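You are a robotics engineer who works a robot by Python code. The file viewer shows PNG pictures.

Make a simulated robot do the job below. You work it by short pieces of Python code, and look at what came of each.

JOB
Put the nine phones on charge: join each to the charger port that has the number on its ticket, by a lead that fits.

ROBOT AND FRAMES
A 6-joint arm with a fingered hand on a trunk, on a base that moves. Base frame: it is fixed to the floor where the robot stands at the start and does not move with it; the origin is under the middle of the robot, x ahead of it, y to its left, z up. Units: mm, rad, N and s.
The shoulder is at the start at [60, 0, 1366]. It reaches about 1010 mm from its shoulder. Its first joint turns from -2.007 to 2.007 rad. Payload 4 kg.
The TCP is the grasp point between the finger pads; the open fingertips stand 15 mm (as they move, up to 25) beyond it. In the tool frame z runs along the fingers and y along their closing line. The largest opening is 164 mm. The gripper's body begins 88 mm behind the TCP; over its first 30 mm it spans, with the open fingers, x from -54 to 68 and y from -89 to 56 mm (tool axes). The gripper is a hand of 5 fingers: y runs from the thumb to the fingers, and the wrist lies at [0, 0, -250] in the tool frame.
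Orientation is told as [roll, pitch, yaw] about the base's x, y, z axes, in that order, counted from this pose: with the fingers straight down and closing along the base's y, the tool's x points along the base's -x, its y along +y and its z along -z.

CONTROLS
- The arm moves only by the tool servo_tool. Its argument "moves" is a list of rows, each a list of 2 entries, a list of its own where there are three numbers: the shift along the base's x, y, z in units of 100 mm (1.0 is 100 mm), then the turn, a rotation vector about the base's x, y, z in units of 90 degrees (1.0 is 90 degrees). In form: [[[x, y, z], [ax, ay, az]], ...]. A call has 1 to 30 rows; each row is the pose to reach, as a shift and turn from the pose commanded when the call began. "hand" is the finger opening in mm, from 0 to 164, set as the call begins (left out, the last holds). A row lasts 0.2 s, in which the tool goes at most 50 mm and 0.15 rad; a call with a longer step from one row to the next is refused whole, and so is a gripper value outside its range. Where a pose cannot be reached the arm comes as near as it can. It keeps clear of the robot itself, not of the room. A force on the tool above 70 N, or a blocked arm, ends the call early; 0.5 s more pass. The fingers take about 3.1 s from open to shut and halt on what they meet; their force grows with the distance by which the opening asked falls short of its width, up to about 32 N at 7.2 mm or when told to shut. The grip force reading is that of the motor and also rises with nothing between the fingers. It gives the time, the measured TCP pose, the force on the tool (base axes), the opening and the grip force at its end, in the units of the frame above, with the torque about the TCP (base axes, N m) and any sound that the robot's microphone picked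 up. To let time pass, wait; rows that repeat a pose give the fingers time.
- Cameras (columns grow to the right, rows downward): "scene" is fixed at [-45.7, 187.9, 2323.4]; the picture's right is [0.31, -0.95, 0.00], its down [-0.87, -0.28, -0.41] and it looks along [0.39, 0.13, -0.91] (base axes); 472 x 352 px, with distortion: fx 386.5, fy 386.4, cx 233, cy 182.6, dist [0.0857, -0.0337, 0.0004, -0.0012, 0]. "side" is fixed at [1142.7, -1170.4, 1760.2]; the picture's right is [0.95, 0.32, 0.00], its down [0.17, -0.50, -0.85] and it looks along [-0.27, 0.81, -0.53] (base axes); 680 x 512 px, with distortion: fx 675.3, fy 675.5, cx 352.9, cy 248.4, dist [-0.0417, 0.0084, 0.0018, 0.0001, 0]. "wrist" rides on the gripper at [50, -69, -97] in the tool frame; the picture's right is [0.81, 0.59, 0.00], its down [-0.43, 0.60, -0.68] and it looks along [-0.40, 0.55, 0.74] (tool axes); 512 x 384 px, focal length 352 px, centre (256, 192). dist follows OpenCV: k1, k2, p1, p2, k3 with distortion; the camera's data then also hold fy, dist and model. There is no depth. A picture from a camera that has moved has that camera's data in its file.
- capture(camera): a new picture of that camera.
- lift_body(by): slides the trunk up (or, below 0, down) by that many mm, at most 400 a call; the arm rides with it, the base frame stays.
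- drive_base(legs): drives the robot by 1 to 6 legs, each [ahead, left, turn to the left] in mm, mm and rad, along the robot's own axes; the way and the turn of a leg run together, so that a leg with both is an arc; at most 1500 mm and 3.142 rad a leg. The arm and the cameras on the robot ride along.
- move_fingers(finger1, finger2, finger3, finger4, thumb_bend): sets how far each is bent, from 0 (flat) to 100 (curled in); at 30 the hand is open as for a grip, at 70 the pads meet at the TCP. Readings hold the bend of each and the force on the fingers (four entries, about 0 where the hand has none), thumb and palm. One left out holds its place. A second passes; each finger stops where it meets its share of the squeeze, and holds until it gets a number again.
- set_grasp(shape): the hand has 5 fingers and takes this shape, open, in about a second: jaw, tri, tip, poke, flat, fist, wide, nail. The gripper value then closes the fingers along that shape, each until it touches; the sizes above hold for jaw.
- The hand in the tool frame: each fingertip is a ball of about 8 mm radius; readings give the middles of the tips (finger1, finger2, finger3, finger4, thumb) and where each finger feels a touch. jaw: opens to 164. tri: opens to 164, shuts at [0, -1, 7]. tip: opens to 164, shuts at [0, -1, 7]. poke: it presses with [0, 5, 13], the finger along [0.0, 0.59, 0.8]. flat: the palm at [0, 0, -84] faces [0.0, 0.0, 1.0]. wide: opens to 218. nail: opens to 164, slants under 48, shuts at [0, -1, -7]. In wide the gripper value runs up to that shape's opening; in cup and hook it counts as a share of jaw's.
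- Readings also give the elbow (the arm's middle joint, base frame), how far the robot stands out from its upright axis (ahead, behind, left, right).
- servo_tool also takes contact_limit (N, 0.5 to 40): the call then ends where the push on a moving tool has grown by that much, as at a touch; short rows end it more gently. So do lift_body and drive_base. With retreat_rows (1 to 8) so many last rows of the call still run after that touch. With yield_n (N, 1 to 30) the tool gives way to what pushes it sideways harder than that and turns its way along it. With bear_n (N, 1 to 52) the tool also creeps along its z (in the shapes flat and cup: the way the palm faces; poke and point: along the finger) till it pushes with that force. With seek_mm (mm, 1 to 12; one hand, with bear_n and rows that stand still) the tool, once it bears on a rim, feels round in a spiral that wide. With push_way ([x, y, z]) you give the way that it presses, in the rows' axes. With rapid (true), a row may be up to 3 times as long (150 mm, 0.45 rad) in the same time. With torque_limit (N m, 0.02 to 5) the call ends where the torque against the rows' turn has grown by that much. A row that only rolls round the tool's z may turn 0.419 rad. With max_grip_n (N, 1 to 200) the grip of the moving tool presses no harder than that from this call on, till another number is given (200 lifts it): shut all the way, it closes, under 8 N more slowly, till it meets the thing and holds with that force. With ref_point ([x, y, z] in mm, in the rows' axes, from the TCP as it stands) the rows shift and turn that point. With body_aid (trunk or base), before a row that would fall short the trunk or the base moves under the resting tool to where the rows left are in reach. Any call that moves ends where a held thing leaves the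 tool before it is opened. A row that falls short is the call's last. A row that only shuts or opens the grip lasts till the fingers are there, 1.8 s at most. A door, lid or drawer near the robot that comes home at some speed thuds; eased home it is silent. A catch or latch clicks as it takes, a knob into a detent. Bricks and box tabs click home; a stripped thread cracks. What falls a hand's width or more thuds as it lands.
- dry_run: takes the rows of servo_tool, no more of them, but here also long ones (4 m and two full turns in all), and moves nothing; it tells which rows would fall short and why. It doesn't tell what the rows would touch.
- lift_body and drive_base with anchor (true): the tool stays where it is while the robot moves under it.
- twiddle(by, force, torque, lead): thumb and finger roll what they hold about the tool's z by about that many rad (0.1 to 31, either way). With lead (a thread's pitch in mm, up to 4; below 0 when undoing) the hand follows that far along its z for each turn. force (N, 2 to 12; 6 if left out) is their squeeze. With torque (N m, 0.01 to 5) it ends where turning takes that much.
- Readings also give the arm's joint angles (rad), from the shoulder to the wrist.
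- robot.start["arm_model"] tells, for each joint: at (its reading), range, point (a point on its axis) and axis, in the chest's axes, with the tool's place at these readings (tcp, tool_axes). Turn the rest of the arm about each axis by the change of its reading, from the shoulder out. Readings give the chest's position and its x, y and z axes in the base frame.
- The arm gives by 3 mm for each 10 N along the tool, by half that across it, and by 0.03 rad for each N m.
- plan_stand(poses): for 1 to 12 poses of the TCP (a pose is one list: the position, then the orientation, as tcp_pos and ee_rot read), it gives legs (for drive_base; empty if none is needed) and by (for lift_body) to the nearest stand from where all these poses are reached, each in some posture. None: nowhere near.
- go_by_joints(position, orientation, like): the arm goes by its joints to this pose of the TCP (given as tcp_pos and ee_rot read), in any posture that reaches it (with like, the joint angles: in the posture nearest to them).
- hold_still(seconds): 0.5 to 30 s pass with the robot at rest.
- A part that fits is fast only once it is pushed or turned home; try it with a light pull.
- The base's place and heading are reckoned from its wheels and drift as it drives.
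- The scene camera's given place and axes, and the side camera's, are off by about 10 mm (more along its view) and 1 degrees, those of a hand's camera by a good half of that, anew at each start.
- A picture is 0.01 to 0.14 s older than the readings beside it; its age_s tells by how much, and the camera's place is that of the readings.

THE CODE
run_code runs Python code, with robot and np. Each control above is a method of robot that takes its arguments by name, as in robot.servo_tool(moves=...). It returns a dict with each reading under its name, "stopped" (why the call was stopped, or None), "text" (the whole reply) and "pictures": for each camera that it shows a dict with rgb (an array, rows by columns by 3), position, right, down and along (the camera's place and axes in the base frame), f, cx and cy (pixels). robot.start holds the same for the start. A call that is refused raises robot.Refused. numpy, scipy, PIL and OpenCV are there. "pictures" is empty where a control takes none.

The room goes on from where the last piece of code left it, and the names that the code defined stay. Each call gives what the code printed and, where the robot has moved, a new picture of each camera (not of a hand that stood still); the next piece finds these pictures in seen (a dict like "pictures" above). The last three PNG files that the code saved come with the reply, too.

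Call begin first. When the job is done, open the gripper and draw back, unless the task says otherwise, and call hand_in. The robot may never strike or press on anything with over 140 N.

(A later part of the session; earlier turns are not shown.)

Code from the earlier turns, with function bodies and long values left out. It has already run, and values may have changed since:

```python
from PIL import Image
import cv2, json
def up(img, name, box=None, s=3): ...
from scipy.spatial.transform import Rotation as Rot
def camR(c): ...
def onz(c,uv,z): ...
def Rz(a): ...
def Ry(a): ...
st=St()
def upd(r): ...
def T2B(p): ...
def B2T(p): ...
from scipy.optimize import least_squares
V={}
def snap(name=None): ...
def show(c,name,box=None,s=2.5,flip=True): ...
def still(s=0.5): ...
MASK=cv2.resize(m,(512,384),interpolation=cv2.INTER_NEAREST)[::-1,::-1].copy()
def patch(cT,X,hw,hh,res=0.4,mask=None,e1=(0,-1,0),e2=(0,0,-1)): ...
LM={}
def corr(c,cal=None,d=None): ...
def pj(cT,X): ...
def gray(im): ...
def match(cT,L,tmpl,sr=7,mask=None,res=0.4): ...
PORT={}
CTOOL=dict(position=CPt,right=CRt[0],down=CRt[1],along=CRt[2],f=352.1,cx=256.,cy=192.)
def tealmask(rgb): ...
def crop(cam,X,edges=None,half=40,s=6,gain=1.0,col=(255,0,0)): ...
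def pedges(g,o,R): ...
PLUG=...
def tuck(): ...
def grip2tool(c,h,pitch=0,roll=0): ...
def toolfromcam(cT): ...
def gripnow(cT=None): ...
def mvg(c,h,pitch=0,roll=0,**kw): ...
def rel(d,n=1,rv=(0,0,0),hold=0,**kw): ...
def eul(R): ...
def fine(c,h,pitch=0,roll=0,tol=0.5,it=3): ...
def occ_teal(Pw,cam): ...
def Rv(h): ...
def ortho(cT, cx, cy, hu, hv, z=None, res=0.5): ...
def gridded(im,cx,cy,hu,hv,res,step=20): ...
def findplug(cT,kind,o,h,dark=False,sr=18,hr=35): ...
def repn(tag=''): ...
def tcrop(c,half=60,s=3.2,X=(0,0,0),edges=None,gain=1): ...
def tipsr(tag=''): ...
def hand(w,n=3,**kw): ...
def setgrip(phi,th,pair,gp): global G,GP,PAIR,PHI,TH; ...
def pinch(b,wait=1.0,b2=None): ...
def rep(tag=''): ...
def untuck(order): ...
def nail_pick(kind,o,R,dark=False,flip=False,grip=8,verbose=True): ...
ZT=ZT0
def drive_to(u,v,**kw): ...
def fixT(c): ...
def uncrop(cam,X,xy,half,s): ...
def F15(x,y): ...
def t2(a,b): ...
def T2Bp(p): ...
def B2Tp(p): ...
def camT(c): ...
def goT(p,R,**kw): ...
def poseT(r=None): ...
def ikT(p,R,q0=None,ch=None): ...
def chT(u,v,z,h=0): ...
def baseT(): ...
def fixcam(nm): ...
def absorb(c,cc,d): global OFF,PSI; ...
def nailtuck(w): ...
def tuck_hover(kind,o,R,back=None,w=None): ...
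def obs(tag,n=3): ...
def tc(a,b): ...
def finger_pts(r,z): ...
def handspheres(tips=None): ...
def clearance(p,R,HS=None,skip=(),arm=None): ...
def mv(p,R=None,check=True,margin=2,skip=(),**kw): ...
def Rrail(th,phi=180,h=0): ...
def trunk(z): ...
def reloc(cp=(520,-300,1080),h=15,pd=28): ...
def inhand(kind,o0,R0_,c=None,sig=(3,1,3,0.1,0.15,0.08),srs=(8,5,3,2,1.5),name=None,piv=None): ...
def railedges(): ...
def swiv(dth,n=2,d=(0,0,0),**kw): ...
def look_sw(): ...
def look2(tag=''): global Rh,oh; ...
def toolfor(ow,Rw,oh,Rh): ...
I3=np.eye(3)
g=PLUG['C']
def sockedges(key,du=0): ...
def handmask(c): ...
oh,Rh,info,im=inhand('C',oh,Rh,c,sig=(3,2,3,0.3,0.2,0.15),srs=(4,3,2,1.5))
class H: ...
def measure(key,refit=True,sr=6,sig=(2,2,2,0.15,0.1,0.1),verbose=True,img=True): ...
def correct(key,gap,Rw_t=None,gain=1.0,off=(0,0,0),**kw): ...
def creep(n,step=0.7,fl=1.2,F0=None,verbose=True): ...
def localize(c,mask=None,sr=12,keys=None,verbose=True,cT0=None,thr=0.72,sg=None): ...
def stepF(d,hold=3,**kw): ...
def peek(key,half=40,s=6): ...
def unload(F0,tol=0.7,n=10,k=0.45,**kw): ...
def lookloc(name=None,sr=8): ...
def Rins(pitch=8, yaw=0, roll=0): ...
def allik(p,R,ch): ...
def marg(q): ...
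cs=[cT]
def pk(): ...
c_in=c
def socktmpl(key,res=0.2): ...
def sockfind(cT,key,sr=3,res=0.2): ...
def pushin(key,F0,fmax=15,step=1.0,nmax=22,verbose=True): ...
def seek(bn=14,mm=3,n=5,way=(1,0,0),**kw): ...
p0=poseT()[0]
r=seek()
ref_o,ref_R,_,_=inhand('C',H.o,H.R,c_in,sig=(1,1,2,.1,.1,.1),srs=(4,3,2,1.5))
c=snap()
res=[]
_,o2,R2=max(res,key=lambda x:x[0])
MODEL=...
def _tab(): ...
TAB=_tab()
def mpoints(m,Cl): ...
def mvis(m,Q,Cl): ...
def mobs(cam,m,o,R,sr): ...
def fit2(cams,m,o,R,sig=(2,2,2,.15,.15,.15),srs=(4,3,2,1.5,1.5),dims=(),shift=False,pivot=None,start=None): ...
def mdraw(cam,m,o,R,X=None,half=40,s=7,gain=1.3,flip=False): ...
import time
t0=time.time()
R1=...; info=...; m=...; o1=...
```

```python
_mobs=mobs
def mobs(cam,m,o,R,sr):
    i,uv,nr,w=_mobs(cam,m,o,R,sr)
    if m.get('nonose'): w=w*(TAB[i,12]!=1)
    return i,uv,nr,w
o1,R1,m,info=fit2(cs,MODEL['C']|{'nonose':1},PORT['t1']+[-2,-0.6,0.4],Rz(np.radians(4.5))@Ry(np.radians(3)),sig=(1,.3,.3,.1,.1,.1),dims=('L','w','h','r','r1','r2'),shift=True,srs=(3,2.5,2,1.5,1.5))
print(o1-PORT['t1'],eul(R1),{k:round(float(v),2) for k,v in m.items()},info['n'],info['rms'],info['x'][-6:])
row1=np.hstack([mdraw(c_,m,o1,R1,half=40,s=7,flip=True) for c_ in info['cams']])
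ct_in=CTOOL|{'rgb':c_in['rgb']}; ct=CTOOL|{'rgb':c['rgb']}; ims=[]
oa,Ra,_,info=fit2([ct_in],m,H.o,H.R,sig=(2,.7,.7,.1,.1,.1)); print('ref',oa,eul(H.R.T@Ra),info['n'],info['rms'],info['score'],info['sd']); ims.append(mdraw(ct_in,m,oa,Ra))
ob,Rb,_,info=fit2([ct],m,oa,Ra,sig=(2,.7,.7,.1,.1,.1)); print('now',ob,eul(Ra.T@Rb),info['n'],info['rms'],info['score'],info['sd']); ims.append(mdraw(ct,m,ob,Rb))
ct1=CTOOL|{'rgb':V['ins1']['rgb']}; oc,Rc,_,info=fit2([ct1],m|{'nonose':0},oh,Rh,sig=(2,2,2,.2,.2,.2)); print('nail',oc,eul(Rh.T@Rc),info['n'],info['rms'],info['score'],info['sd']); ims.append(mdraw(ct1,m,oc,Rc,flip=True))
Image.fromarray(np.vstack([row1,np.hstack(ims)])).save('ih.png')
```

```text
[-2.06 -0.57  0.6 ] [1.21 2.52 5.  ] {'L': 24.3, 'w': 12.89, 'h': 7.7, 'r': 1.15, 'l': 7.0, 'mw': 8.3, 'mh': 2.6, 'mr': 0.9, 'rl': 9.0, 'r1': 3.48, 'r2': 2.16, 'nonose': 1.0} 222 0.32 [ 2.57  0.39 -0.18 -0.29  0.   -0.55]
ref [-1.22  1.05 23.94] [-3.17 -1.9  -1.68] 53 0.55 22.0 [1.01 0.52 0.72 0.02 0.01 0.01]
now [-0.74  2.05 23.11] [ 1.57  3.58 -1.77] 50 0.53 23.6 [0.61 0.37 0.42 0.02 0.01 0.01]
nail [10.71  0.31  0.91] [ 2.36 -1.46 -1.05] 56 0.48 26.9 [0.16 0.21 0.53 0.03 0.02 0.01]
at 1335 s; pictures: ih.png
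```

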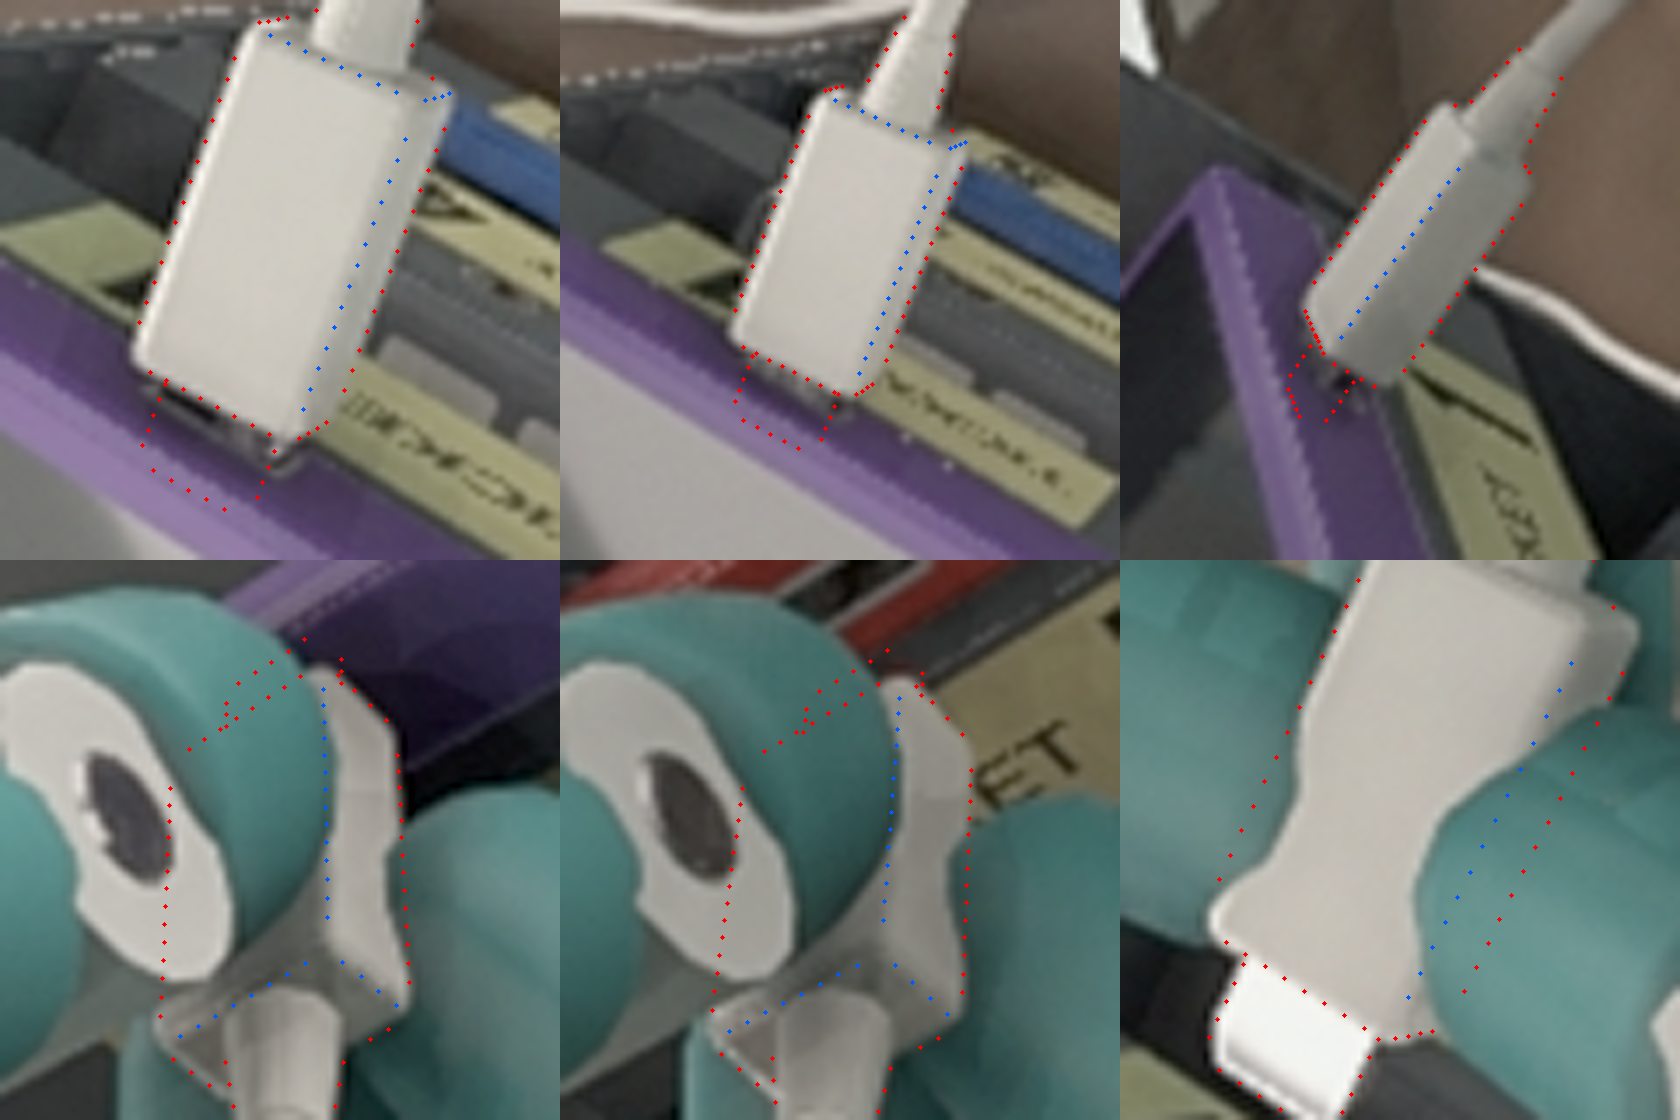

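```python
def thumbmask(cam):
    # white joint of the thumb lies inside the hull of the teal parts next to it
    t=(tealmask(cam['rgb'])>0).astype(np.uint8); m=t.copy()
    if cam.get('tipshape'): 
        mm=np.zeros_like(t); cv2.ellipse(mm,((221,167),(24,50),-25),1,-1); m|=mm
    return m>0
def mobs(cam,m,o,R,sr):
    Cl=R.T@(cam['position']-o); Q,sil,inner,n=mpoints(m,Cl); vis=(sil|inner)&mvis(m,Q,Cl); Pw=o+Q@R.T; uv=pj(cam,Pw)
    t=pj(cam,Pw+TAB[:,3:6]@R.T*0.5)-uv; t/=np.linalg.norm(t,axis=1)[:,None]; nr=np.c_[-t[:,1],t[:,0]]
    out=pj(cam,Pw+n@R.T*0.5)-uv; nr*=np.where((nr*out).sum(1)<0,-1,1)[:,None]
    if '_t1' not in cam: cam['_t1']=thumbmask(cam); cam['_f']=cam['rgb'].astype(np.float32)
    def teal(q): q=np.round(q).astype(int); return cam['_t1'][q[:,1].clip(0,383),q[:,0].clip(0,511)]
    vis&=np.where(sil,~teal(uv-nr*(1.5+0.5*sr)),~(teal(uv+2*nr)|teal(uv-2*nr)|teal(uv)))
    if m.get('nonose'): vis&=TAB[:,12]!=1
    vis&=(uv[:,0]>4)&(uv[:,0]<507)&(uv[:,1]>4)&(uv[:,1]<379); idx=np.where(vis)[0]
    if not len(idx): return idx,np.zeros((0,2)),np.zeros((0,2)),np.zeros(0)
    ss=np.arange(-sr-0.5,sr+0.51,0.25); G_=cam['_f']; prof=0
    for tt in(-1,0,1):
        q=(uv[idx,None,:]+ss[None,:,None]*nr[idx,None,:]+tt*t[idx,None,:]).astype(np.float32); prof=prof+cv2.remap(G_,q[...,0],q[...,1],cv2.INTER_CUBIC)/3
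    prof=prof/(2*np.sqrt(prof.mean((1,2))+4))[:,None,None]
    gr=np.linalg.norm(prof[:,4:]-prof[:,:-4],axis=2); s2=ss[2:-2]
    gw=gr*np.exp(-0.5*(s2/(0.9*sr))**2); k=gw.argmax(1); kk=np.clip(k,1,len(s2)-2); ar=np.arange(len(idx))
    a,b,c_=gr[ar,kk-1],gr[ar,kk],gr[ar,kk+1]; den=a-2*b+c_; dd=np.where(den<-1e-6,0.5*(a-c_)/np.minimum(den,-1e-6),0).clip(-1.5,1.5)
    off=s2[kk]+0.25*dd; w=np.clip((b-0.25)/1.2,0,1)*np.where(sil[idx],1,0.6)*(k==kk); hit=uv[idx]+off[:,None]*nr[idx]
    w*=np.where(teal(hit+2*nr[idx]),0.6,1)*np.where(TAB[idx,12]==1,0.7,1)
    return idx,hit,nr[idx],w
for c_ in cs: c_['_t1']=thumbmask(c_); c_['_f']=c_['rgb'].astype(np.float32)
o1,R1,m,info=fit2(cs,MODEL['C']|{'nonose':1},PORT['t1']+[-2,-0.6,0.4],Rz(np.radians(4.5))@Ry(np.radians(3)),sig=(1,.2,.2,.1,.1,.1),dims=('L','w','h','r','r1','r2'),shift=True,srs=(3,2.5,2,1.5,1.5))
print(o1-PORT['t1'],eul(R1),{k:round(float(v),2) for k,v in m.items()},info['n'],info['rms'],info['x'][-6:])
ct_in=CTOOL|{'rgb':c_in['rgb'],'tipshape':1}; ct=CTOOL|{'rgb':c['rgb'],'tipshape':1}; ims=[]
oa,Ra,m2,info=fit2([ct_in],m,H.o,H.R,sig=(.5,.1,.1,.03,.02,.02),dims=('L','w','h','r'),shift=True); print('ref',oa,eul(H.R.T@Ra),{k:round(float(v),2) for k,v in m2.items()},info['n'],info['rms'],info['x'][-2:]); 
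MODEL['C']|={k:round(float(m[k]+m2[k])/2,2) for k in('L','w','h','r','r1','r2')}; m=MODEL['C']|{'nonose':1}
oa,Ra,_,info=fit2([ct_in],m,H.o,H.R,sig=(2,.5,.05,.05,.1,.1)); print('ref',oa,eul(H.R.T@Ra),info['n'],info['rms'],info['score'],info['sd']); ims.append(mdraw(ct_in,m,oa,Ra))
ob,Rb,_,info=fit2([ct],m,oa,Ra,sig=(2,.5,.05,.05,.1,.1)); print('now',ob,eul(Ra.T@Rb),info['n'],info['rms'],info['score'],info['sd']); ims.append(mdraw(ct,m,ob,Rb))
# text landmarks
cc,d=localize(c,mask=handmask(c),sr=6)
X=PORT['t3']+[2.3,10.5,-26.2]; im,bad=patch(cc,X,14,6,0.4); ims.append(cv2.resize(im,(560,560)))
for k in '123456789': LM['tt'+k]=dict(X=PORT['t'+k]+[2.3,10.5,-26.2],hw=14,hh=6,tmpl=gray(im))
print({k:(LM[k]['X']-PORT['t'+k[2]]).round(2).tolist() for k in LM if k[:2]=='td'})
Image.fromarray(np.hstack(ims)).save('ih.png')
```

```text
[-2.11 -0.51  0.56] [1.51 2.49 5.1 ] {'L': 24.23, 'w': 12.71, 'h': 7.6, 'r': 1.04, 'l': 7.0, 'mw': 8.3, 'mh': 2.6, 'mr': 0.9, 'rl': 9.0, 'r1': 3.43, 'r2': 2.12, 'nonose': 1.0} 225 0.32 [ 2.61  0.41 -0.18 -0.27  0.02 -0.46]
ref [ 0.41 -1.5  19.6 ] [-3.13 -0.25 -0.18] {'L': 24.04, 'w': 12.6, 'h': 7.15, 'r': 1.36, 'l': 7.0, 'mw': 8.3, 'mh': 2.6, 'mr': 0.9, 'rl': 9.0, 'r1': 3.43, 'r2': 2.12, 'nonose': 1.0} 43 0.55 [ 0.8  -0.06]
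ref [ 0.6  -1.6  19.62] [-2.35 -0.69 -0.1 ] 43 0.51 20.1 [0.21 0.09 0.05 0.02 0.01 0.01]
now [ 1.44 -0.59 18.09] [-1.13  4.3  -1.45] 45 0.62 16.3 [0.29 0.13 0.05 0.03 0.02 0.01]
localize ['td3', 'td7'] rms 0.1 d [ 0.92 -0.83  0.77] [-0.03 -0.02 -0.  ]
{'td6': [2.3, -11.73, -25.94], 'td8': [2.3, -12.87, -24.92], 'td1': [2.3, -10.62, -20.51], 'td3': [2.3, -14.17, -26.18], 'td9': [2.3, -10.89, -22.76], 'td4': [2.3, -14.47, -25.84], 'td7': [2.3, -15.18, -28.42], 'td2': [2.3, -11.66, -24.31], 'td5': [2.3, -12.64, -23.9]}
at 1335 s; pictures: ih.png
```

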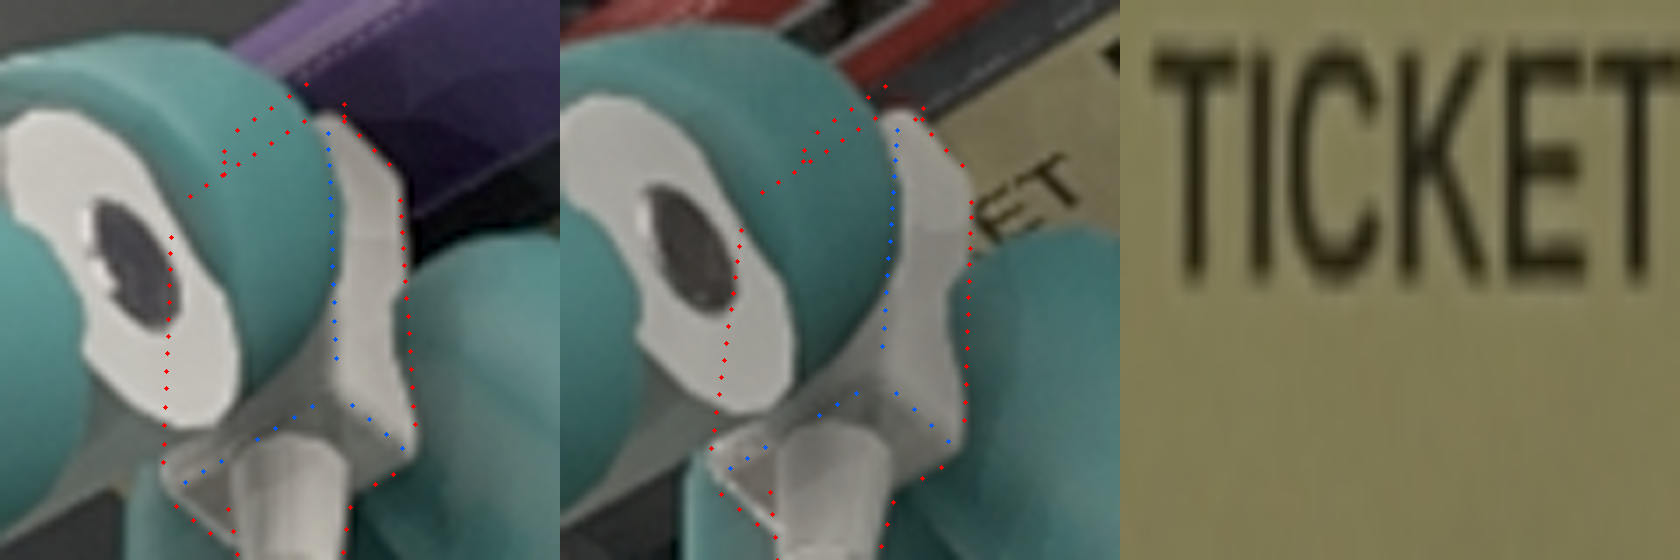

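```python
X=PORT['t3']+[2.3,9.3,-23.6]; im,bad=patch(cc,X,15.2,4.8,0.4)
for k in '123456789': LM['tt'+k]=dict(X=PORT['t'+k]+[2.3,9.3,-23.6],hw=15.2,hh=4.8,tmpl=gray(im))
def localize(c,mask=None,sr=12,keys=None,verbose=True,cT0=None,thr=0.7,sg=None,nmin=1):
    cT=cT0 or corr(c); d=np.zeros(6); mask=MASK if mask is None else mask
    def adj(cT,d):
        o=dict(cT); o['position']=cT['position']+d[:3]; Rc=camR(cT)@Rot.from_rotvec(d[3:]).as_matrix().T; o['right'],o['down'],o['along']=Rc; return o
    sg=np.array(sg) if sg is not None else (np.array([10,10,1.5,.003,.003,.02]) if sr>10 else np.array([2,2,1.5,.002,.002,.002]))
    for s_ in (sr,2.4):
        cc=adj(cT,d); ob=[]
        for k,L in LM.items():
            if keys and k not in keys: continue
            if s_>5 and 'd' not in k and k[:2]!='tt': continue
            uv=pj(cc,L['X'])
            if not(0<uv[0]<512 and 0<uv[1]<384) or (L['X']-cc['position'])@cc['along']<30: continue
            m=match(cc,L,L['tmpl'],s_,mask)
            if m and m[1]>thr: ob.append((k,L['X'],m[0]))
        if len(ob)<(2 if sr>10 else nmin): 
            if verbose: print('localize: too few',len(ob))
            return None,len(ob)
        X=np.array([o[1] for o in ob]); uv=np.array([o[2] for o in ob])
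        s=least_squares(lambda d:np.r_[(pj(adj(cT,d),X)-uv).ravel()/0.35,d/sg],d,loss='soft_l1',x_scale=sg); d=s.x
    if verbose: print('  loc',[o[0] for o in ob],'rms',round(float(np.sqrt(np.mean((s.fun[:-6]*0.35)**2))),2),'d',d[:3].round(2),np.degrees(d[3:]).round(2))
    return adj(cT,d),d
# in-hand pose: reference from the holder plus the measured change
dR=Rot.from_euler('xyz',[0,3.5,-1.6],degrees=True).as_matrix(); cen=H.o-12*H.R[:,0]+[0.5,0,-1.4]; H.R=H.R@dR; H.o=cen+12*H.R[:,0]; print(H.o,eul(H.R@Rins(0)))
H.d=np.r_[0.8,-0.3,0.8,0,0,0]; Rw=Ry(np.radians(3.5))
measure('t7',refit=False,sr=4); print(sockfind(H.cT,'t7')[:3])
for gap in (8,4):
    correct('t7',gap,Rw_t=Rw,contact_limit=3); still(0.5); measure('t7',refit=False,sr=4)
print(clearance(H.pt,H.Rt,skip=('rack','charger','wallL')))
```

```text
[ 1.2  -0.72 18.14] [ 0.48  1.25 -0.07]
  loc ['td3', 'td7', 'tt3'] rms 0.08 d [ 0.15 -0.51 -0.  ] [-0.04 -0.01 -0.  ]
  tip-socket [-13.09  -1.74   2.02] eul [-0.03  7.87 -3.05]
(array([ 0. , -0.4, -0. ]), 0.75, 0.28)
  loc ['td3', 'tt3'] rms 0.02 d [-0.45 -0.09 -1.51] [-0.01  0.01  0.  ]
  tip-socket [-7.72 -0.04  0.41] eul [ 0.03  3.81 -0.42]
  loc ['td3', 'tt3'] rms 0.04 d [-0.57 -0.43 -1.28] [-0.01  0.01  0.  ]
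  tip-socket [-3.99 -0.56  1.01] eul [ 0.09  3.66 -0.4 ]
(9.8, 'table', 'wrist')
at 1339 s; pictures: scene, wrist, side
```

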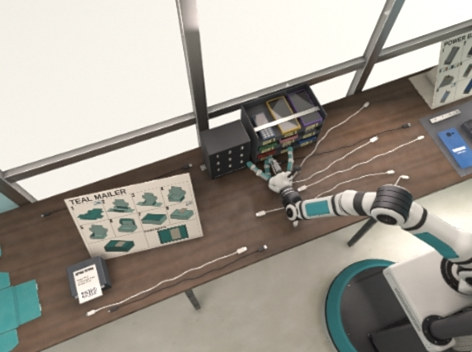

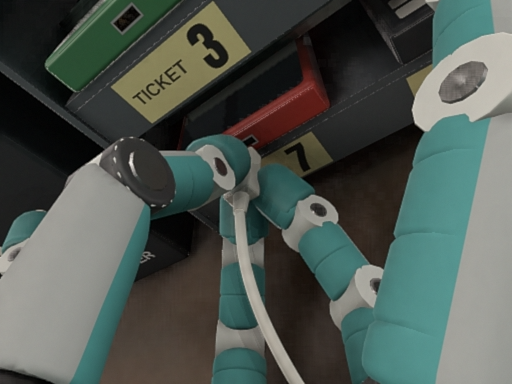

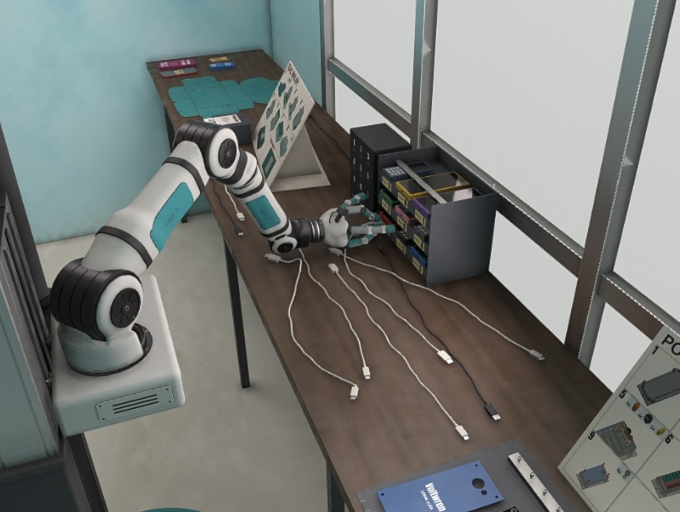

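```python
def meas(key,refit=False):
    e,Rw_=measure(key,refit=refit,sr=4,verbose=False,img=False); return e
def align(key,gap=1.6,off=(0,0),tol=0.4,n=7,refit=False):
    log=[]
    for i in range(n):
        e=meas(key,refit); d=np.array([-gap,off[0],off[1]])-e; log.append(e.round(1).tolist())
        if abs(d[0])<0.9 and np.abs(d[1:]).max()<tol: break
        rel(d*[1,.8,.8],2 if np.abs(d).max()>2 else 1,hold=3)
    print('   align',log); return e
def pushin(key,F0,fmax=16,fmiss=12.5,step=1.2,nmax=22,dmiss=3.5):
    F=B2T(st.r['mean force'])-F0; log=[]
    for i in range(nmax):
        rel([step,np.clip(0.2*F[1],-.5,.5)*(abs(F[1])>.6),np.clip(0.2*F[2],-.6,.6)*(abs(F[2])>.6)],1,hold=3); F=B2T(st.r['mean force'])-F0
        e=meas(key); log.append(f'{e[0]:.1f},{e[1]:.1f},{e[2]:.1f}|{F[0]:.1f},{F[1]:.1f},{F[2]:.1f}')
        if F[0]<-fmax or (F[0]<-fmiss and e[0]<dmiss): break
    print('   push','  '.join(log)); return e,F
e=align('t7'); still(0.5); F0=B2T(st.r['mean force']); print(F0)
e,F=pushin('t7',F0); measure('t7',refit=False,sr=4); Image.fromarray(H.im[::-1,::-1]).save('ih.png'); repn()
```

```text
align [[-4.0, -0.6, 1.0], [-2.9, 0.2, 0.0], [-1.2, 0.3, 0.6], [-1.2, -0.3, -0.2]]
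[-0.86  0.45  2.6 ]
   push -0.5,-0.4,-0.2|-1.0,0.1,-0.1  -0.1,-0.2,-0.1|-1.7,-0.3,-0.6  0.2,0.2,-0.2|-3.2,-0.8,-0.9  0.8,0.2,0.0|-5.2,-0.6,-0.7  1.4,0.3,-0.3|-7.1,-0.7,0.0  2.1,0.1,-0.5|-8.1,-0.4,0.1  2.5,-0.1,-0.7|-9.2,-0.4,0.2  3.3,0.3,-0.9|-10.5,-1.0,0.2  3.7,0.5,-0.6|-11.7,-1.7,-0.6  6.7,-0.1,-0.7|-8.6,-0.7,0.6  6.9,-0.3,-0.6|-10.6,-1.0,0.8  7.2,-0.1,-0.6|-13.6,-2.5,0.9  7.2,-0.3,-0.6|-15.7,-2.0,0.5  7.4,-0.4,-0.3|-18.0,-1.1,-0.8
  loc ['td3', 'tt3'] rms 0.02 d [-0.29  0.56  0.7 ] [ 0.   -0.01  0.01]
  tip-socket [ 7.4  -0.38 -0.33] eul [-0.07  3.74 -0.24]
 p [ 749.65 -250.16  903.26] w 7.0 gf 21.3 ff [0.0, 20.9, 21.7, 0.0, 28.5, 0.0] F [-18.89  -0.68   1.83] tips [6.0, 9.3, 5.9] [-4.0, 9.3, 5.8] [-0.1, -7.6, 5.4] [[3.7, 5.8, 5.2], [-3.4, 6.3, 4.2], [0.0, -3.7, 6.2]]
at 1355 s; pictures: scene, wrist, side, ih.png
```

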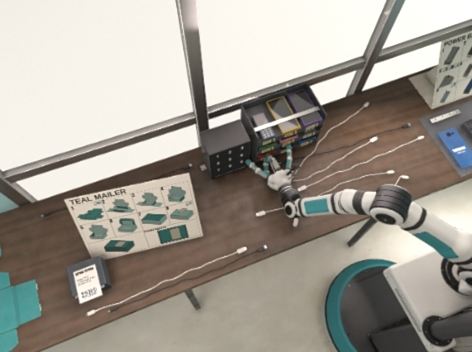

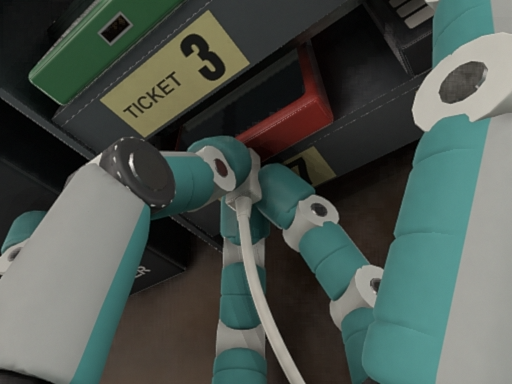

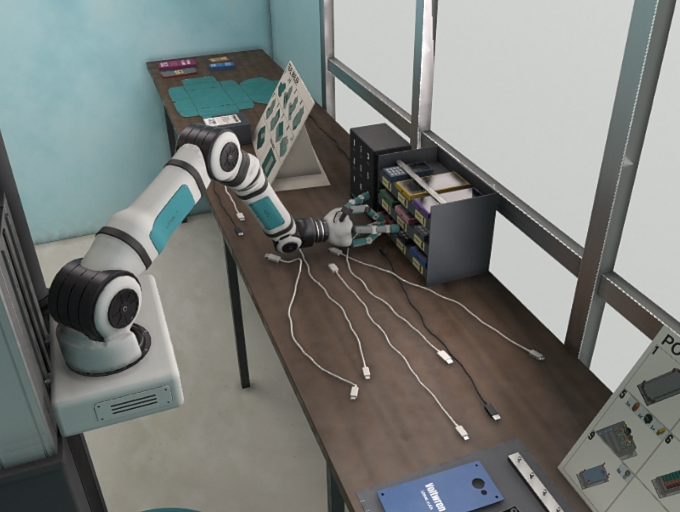

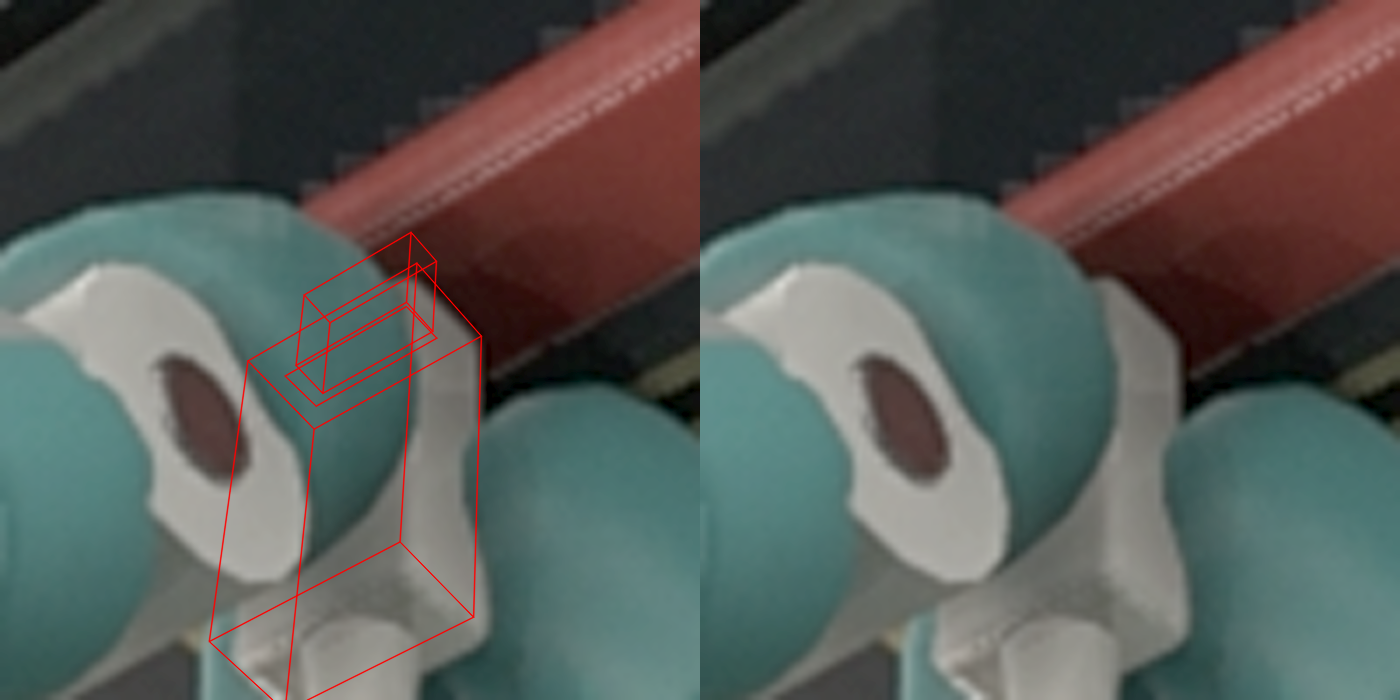

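```python
def unload(F0,tol=0.8,n=6,k=0.45,**kw):
    for i in range(n):
        F=B2T(st.r['mean force'])-F0
        if np.abs(F).max()<tol: break
        rel(np.clip(np.array([k*F[0],0.2*F[1],0.2*F[2]]),-3.5,3.5),1,hold=3,**kw)
    return B2T(st.r['mean force'])-F0
def seated(key,kind,name=None,tip=True):
    c=snap(); cc,d=localize(c,mask=handmask(c),sr=4,verbose=False); cT=(cc or corr(c))|{'tipshape':tip}; m=MODEL[kind]|{'nonose':1}
    best=max((fit2([cT],m,PORT[key]-[1,0,0],I3,sig=(3,.25,.25,.05,.07,.07),pivot=[0,0,0],start=[du,0,0,0,0,0]) for du in(1,-1,-3)),key=lambda r:r[3]['score'])
    o,R,_,info=best; print('  seated',key,(o-PORT[key]).round(2),eul(R).round(1),info['n'],info['rms'],info['score'],'' if cc else 'NO LOC'); H.sim=mdraw(cT,m,o,R,half=45,s=6); H.cT=cT
    return o-PORT[key],R
print(unload(F0,tol=1.2)); seated('t7','C'); ims=[H.sim]
hand(20,6); repn(); print(st.r['bend']); seated('t7','C'); ims.append(H.sim)
Image.fromarray(np.hstack(ims)).save('ih.png')
```

```text
[-0.41  1.71 -0.67]
  seated t7 [ 0.96 -0.03 -0.11] [-0.8 -3.1 -1.1] 45 0.57 19.0 
 p [ 748.89 -250.3   902.86] w 21.1 gf 0.0 ff [0.1, 0.1, 0.0, 0.1, 0.0, 0.0] F [-0.29  0.6   0.64] tips [10.9, 15.2, 7.3] [-10.6, 14.9, 7.2] [-0.2, -17.6, 6.1] [] 
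[0.0, 65.0, 65.0, 0.0, 64.0]
  seated t7 [ 0.86 -0.05 -0.03] [-0.7 -2.7 -1.2] 55 0.45 31.5
at 1362 s; pictures: scene, wrist, side, ih.png
```

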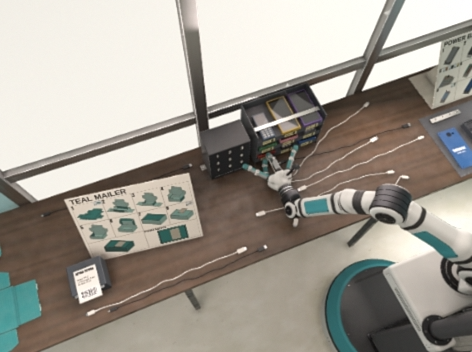

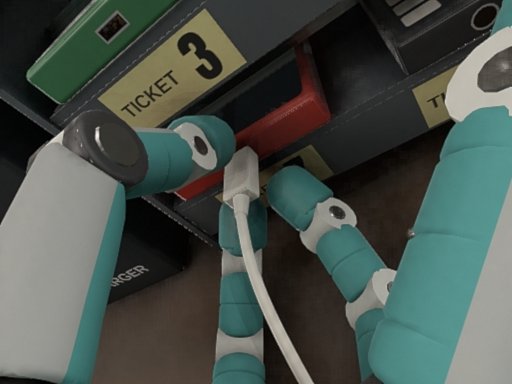

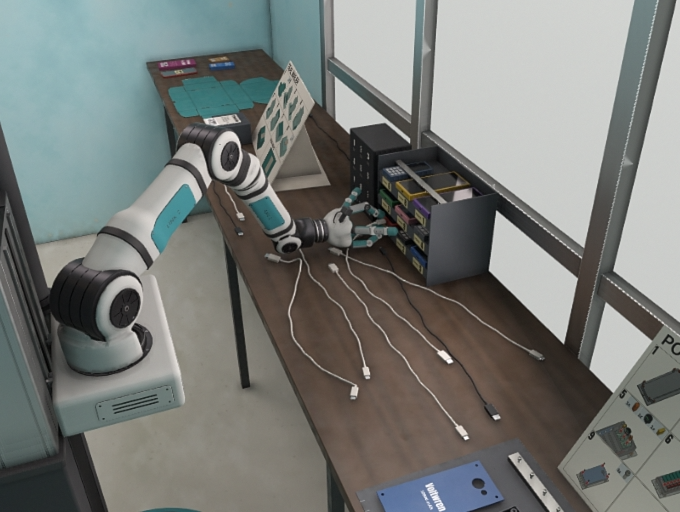

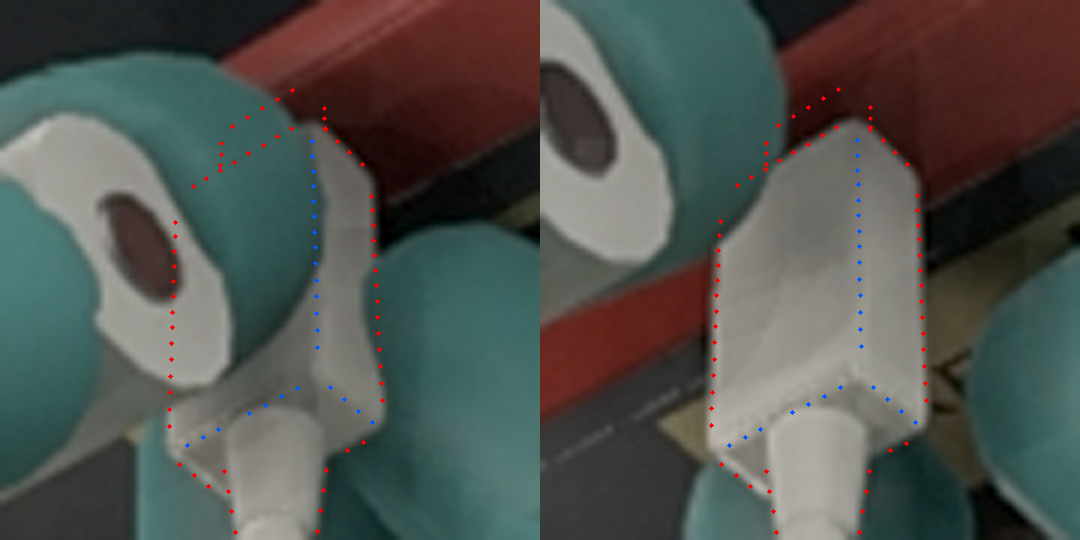

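```python
def release_tip(rise=60):
    rel([-2,0,4],2,hold=2,hand=32); rel([-2,0,6],2,hold=3,hand=50); rel([-6,0,rise-10],6,hold=1,contact_limit=4); 
    if st.r['stopped']: print('release:',st.r['stopped'])
release_tip(70); repn(); still(0.5); seated('t7','C',tip=False)
mv([680,-260,1060],Rins(20,0,-10)); still(.5); c=snap(); show(c,'a.png',s=2,flip=False)
sc=fixcam('side'); up(sc['rgb'],'side.png',box=(200,160,620,480),s=3)
```

```text
p [ 739.07 -251.68  972.26] w 49.6 gf 0.1 ff [0.0, 0.0, 0.1, 0.0, 0.1, 0.0] F [-0.42 -0.04  0.1 ] tips [19.2, 26.9, 7.3] [-18.4, 26.2, 7.4] [0.4, -33.0, 5.9] [] 
  seated t7 [ 0.81  0.03 -0.05] [ 0.3 -2.5 -0.3] 53 0.49 35.1
at 1369 s; pictures: scene, wrist, side, a.png, side.png
```

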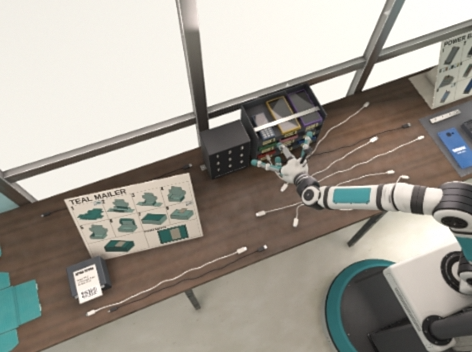

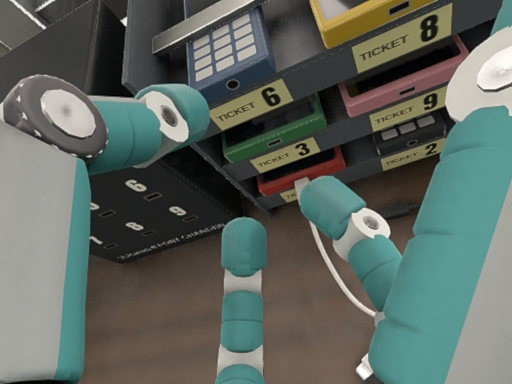

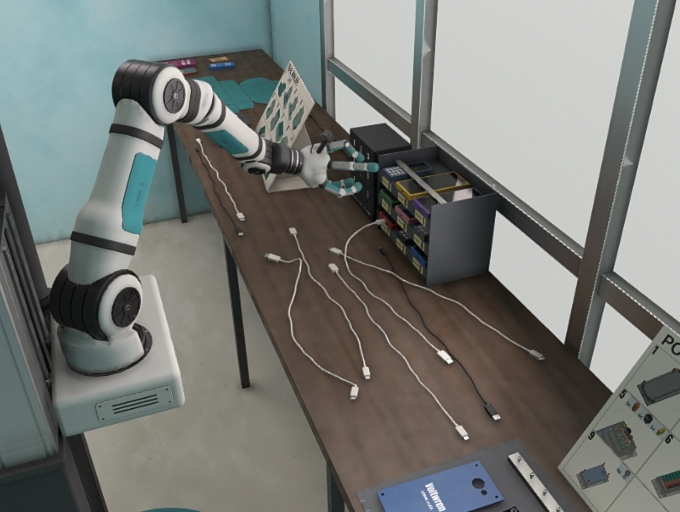

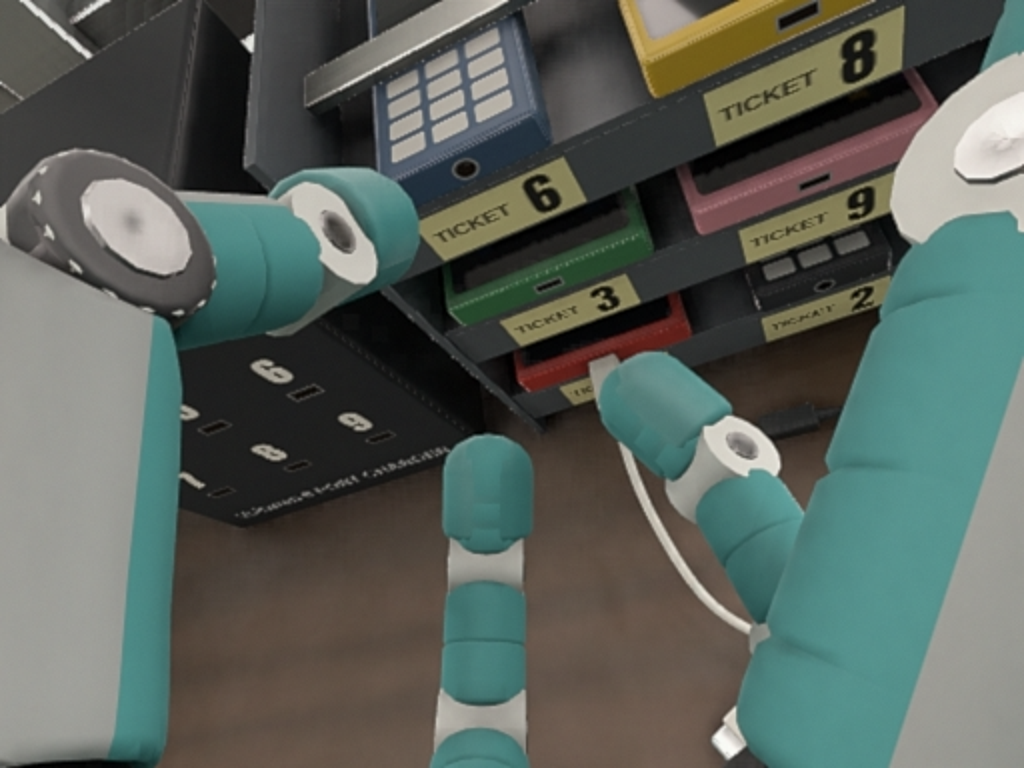

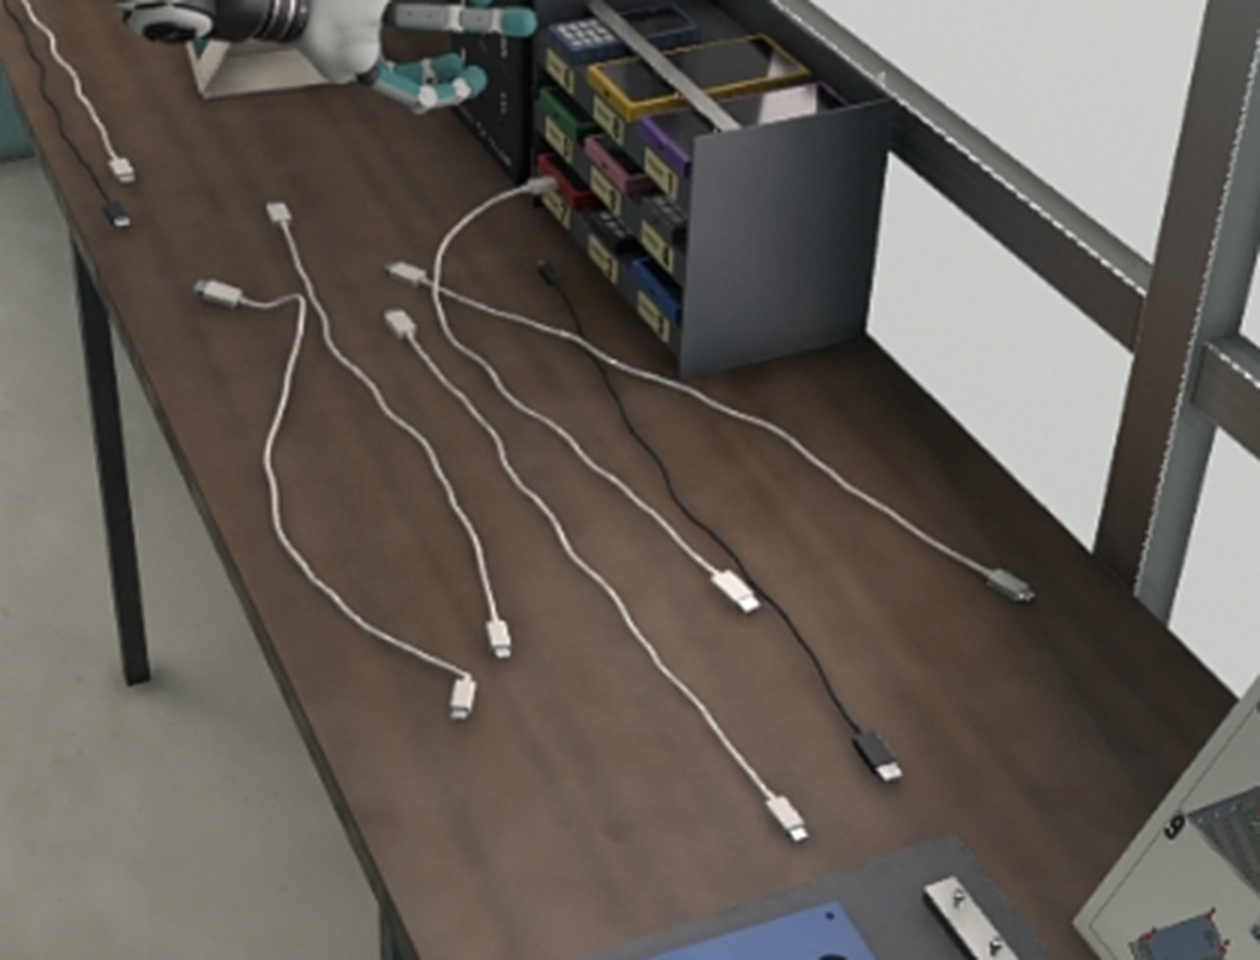

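```python
def to_vertical(z=1190,u=640,cz=1280):
    b=baseT(); p,R=poseT()
    mv([min(p[0],u+20),p[1],max(p[2],1120)],R)
    mv([u,b[1],z],Rrail(72,0)); trunk(cz); mv([u,b[1],z-30],Rv(0)); print('vertical',st.r['joint angles'])
def sideuv(uv,z=ZT+4): return onz(fixcam('side'),uv,z)
to_vertical(); drive_to(15,-489); print(baseT())
X=sideuv((200+735/3,160+590/3)); X2=sideuv((200+758/3,160+607/3)); X3=sideuv((200+712/3,160+572/3)); print(X,X2,X3,np.degrees(np.arctan2(*(X2-X3)[1::-1])))
```

```text
vertical [0.0, 0.476, 0.0, 1.606, 0.002, 1.056, 1.564]
[   8.58 -482.51    0.11]
[ 693.   -726.28  855.3 ] [ 699.21 -747.15  855.3 ] [ 687.14 -704.04  855.3 ] -74.3648860991417
at 1381 s; pictures: scene, wrist, side
```

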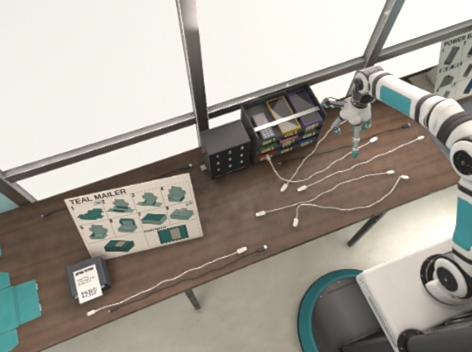

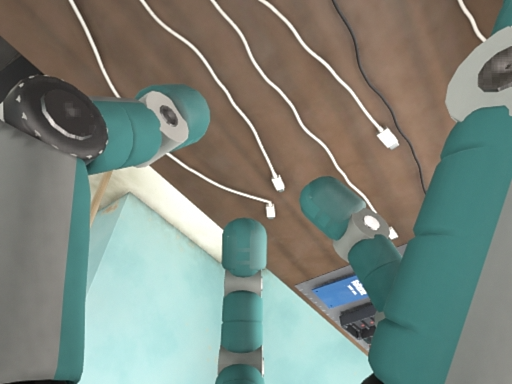

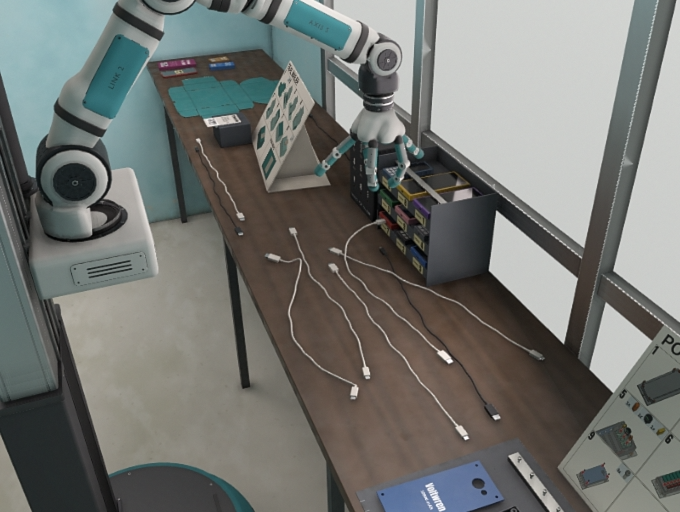

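```python
def reloc2(p=(600,-400,1090),h=110):
    mv(p,Rv(h)); still(0.6); c=snap(); cc,d=localize(c,mask=handmask(c),sr=15)
    if cc is not None: absorb(c,cc,d)
    H.d=None; return cc
upd(robot.set_grasp(shape='nail')); hand(70,4,max_grip_n=200); reloc2()
def hover(kind,X,h,dark=False,ht=80):
    Rt=Rv(h); p=np.array([X[0],X[1],ZT+ht])-Rt@np.array([-20,25,0])*[1,1,0]; p0=poseT()[0]
    mv([p[0],p[1],max(p0[2]-60,ZT+ht+60)],Rt); mv(p,Rt,hand=70); still(0.7); cT=corr(snap())
    g=PLUG[kind]; o,R,_,info=findplug(cT,kind,np.array(X[:2])+g['L']/2*np.array([np.cos(np.radians(h)),np.sin(np.radians(h))]),h,dark=dark)
    print('plug',o,eul(R)[2],info['n'],info['rms']); H.cT=cT; H.im=crop(cT,o-10*R[:,0],pedges(g,o,R),70,5,1.5 if dark else 1.1); return o,R
mv([640,-560,1100],Rv(10)); o,R=hover('A',[691,-722],-75); Image.fromarray(H.im).save('ih.png'); print(st.r['joint angles'])
```

```text
loc ['td4', 'td7', 't2', 'td2', 'td5', 'tt4'] rms 0.1 d [ 0.53  0.16 -1.3 ] [-0.02  0.03 -0.1 ]
plug [ 688.71 -741.46  854.67] -81.1941536575365 100 0.36
[0.368, 1.166, 0.0, 1.014, 0.002, 0.96, 2.505]
at 1399 s; pictures: scene, wrist, side, ih.png
```

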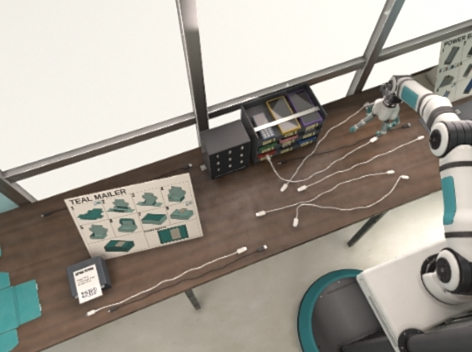

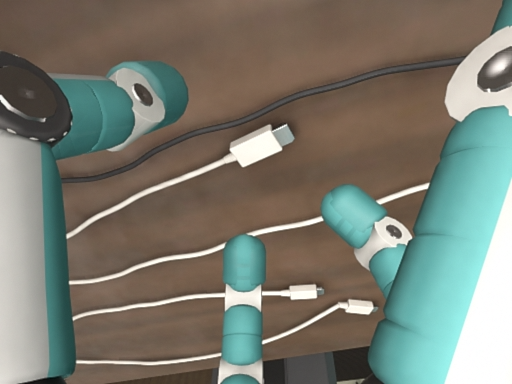

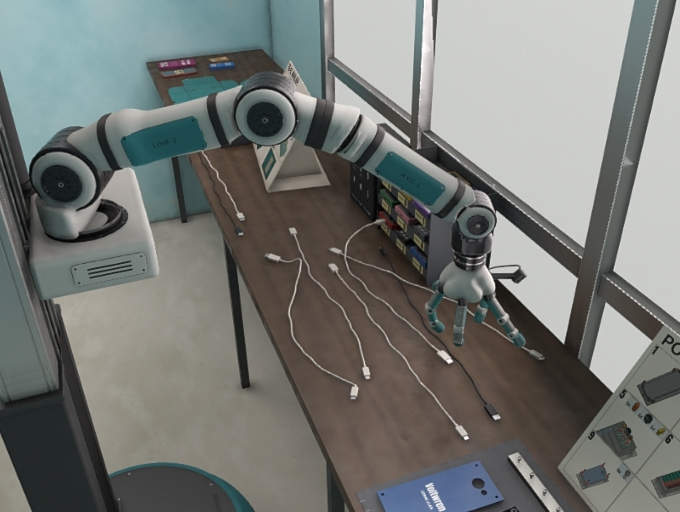

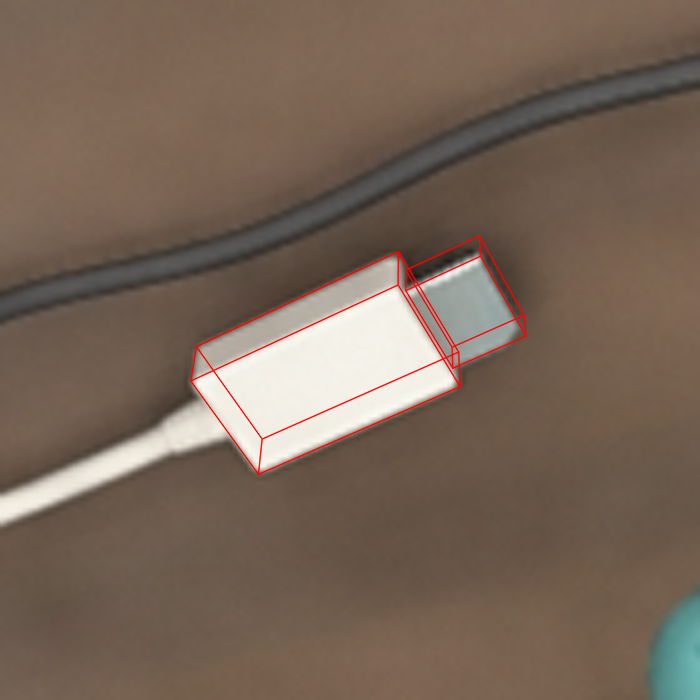

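```python
def nudge(kind,o,R,d,h=None,f=2.0):
    g=PLUG[kind]; h=eul(R)[2] if h is None else h; Rt=Rv(h); cc=o-g['L']/2*R[:,0]
    mv([cc[0],cc[1],ZT+45],Rt,hand=2,max_grip_n=200); still(2.0); mv([cc[0],cc[1],ZT+g['h']+8],Rt,check=False); still(0.5)
    rel([0,0,0],1,hold=7,bear_n=f); n=int(np.linalg.norm(d)/4)+1
    rel(d,n,hold=1,bear_n=f); repn('nudged'); rel([0,0,35],3,hold=1)
nudge('A',o,R,-20*R[:,1]); o,R=hover('A',o-14*R[:,0]-18*R[:,1],-78); Image.fromarray(H.im).save('ih.png')
```

```text
nudged p [ 667.01 -732.36  863.21] w 0.1 gf 31.6 ff [0.0, 0.0, 0.1, 0.0, 0.0, 0.1] F [0.8 0.5 1.3] tips [6.0, 1.8, -4.3] [-5.3, 1.5, -4.9] [0.4, -7.1, -7.6] [] 
plug [ 688.01 -742.04  854.69] -81.56705986192878 99 0.36
at 1411 s; pictures: scene, wrist, side, ih.png
```

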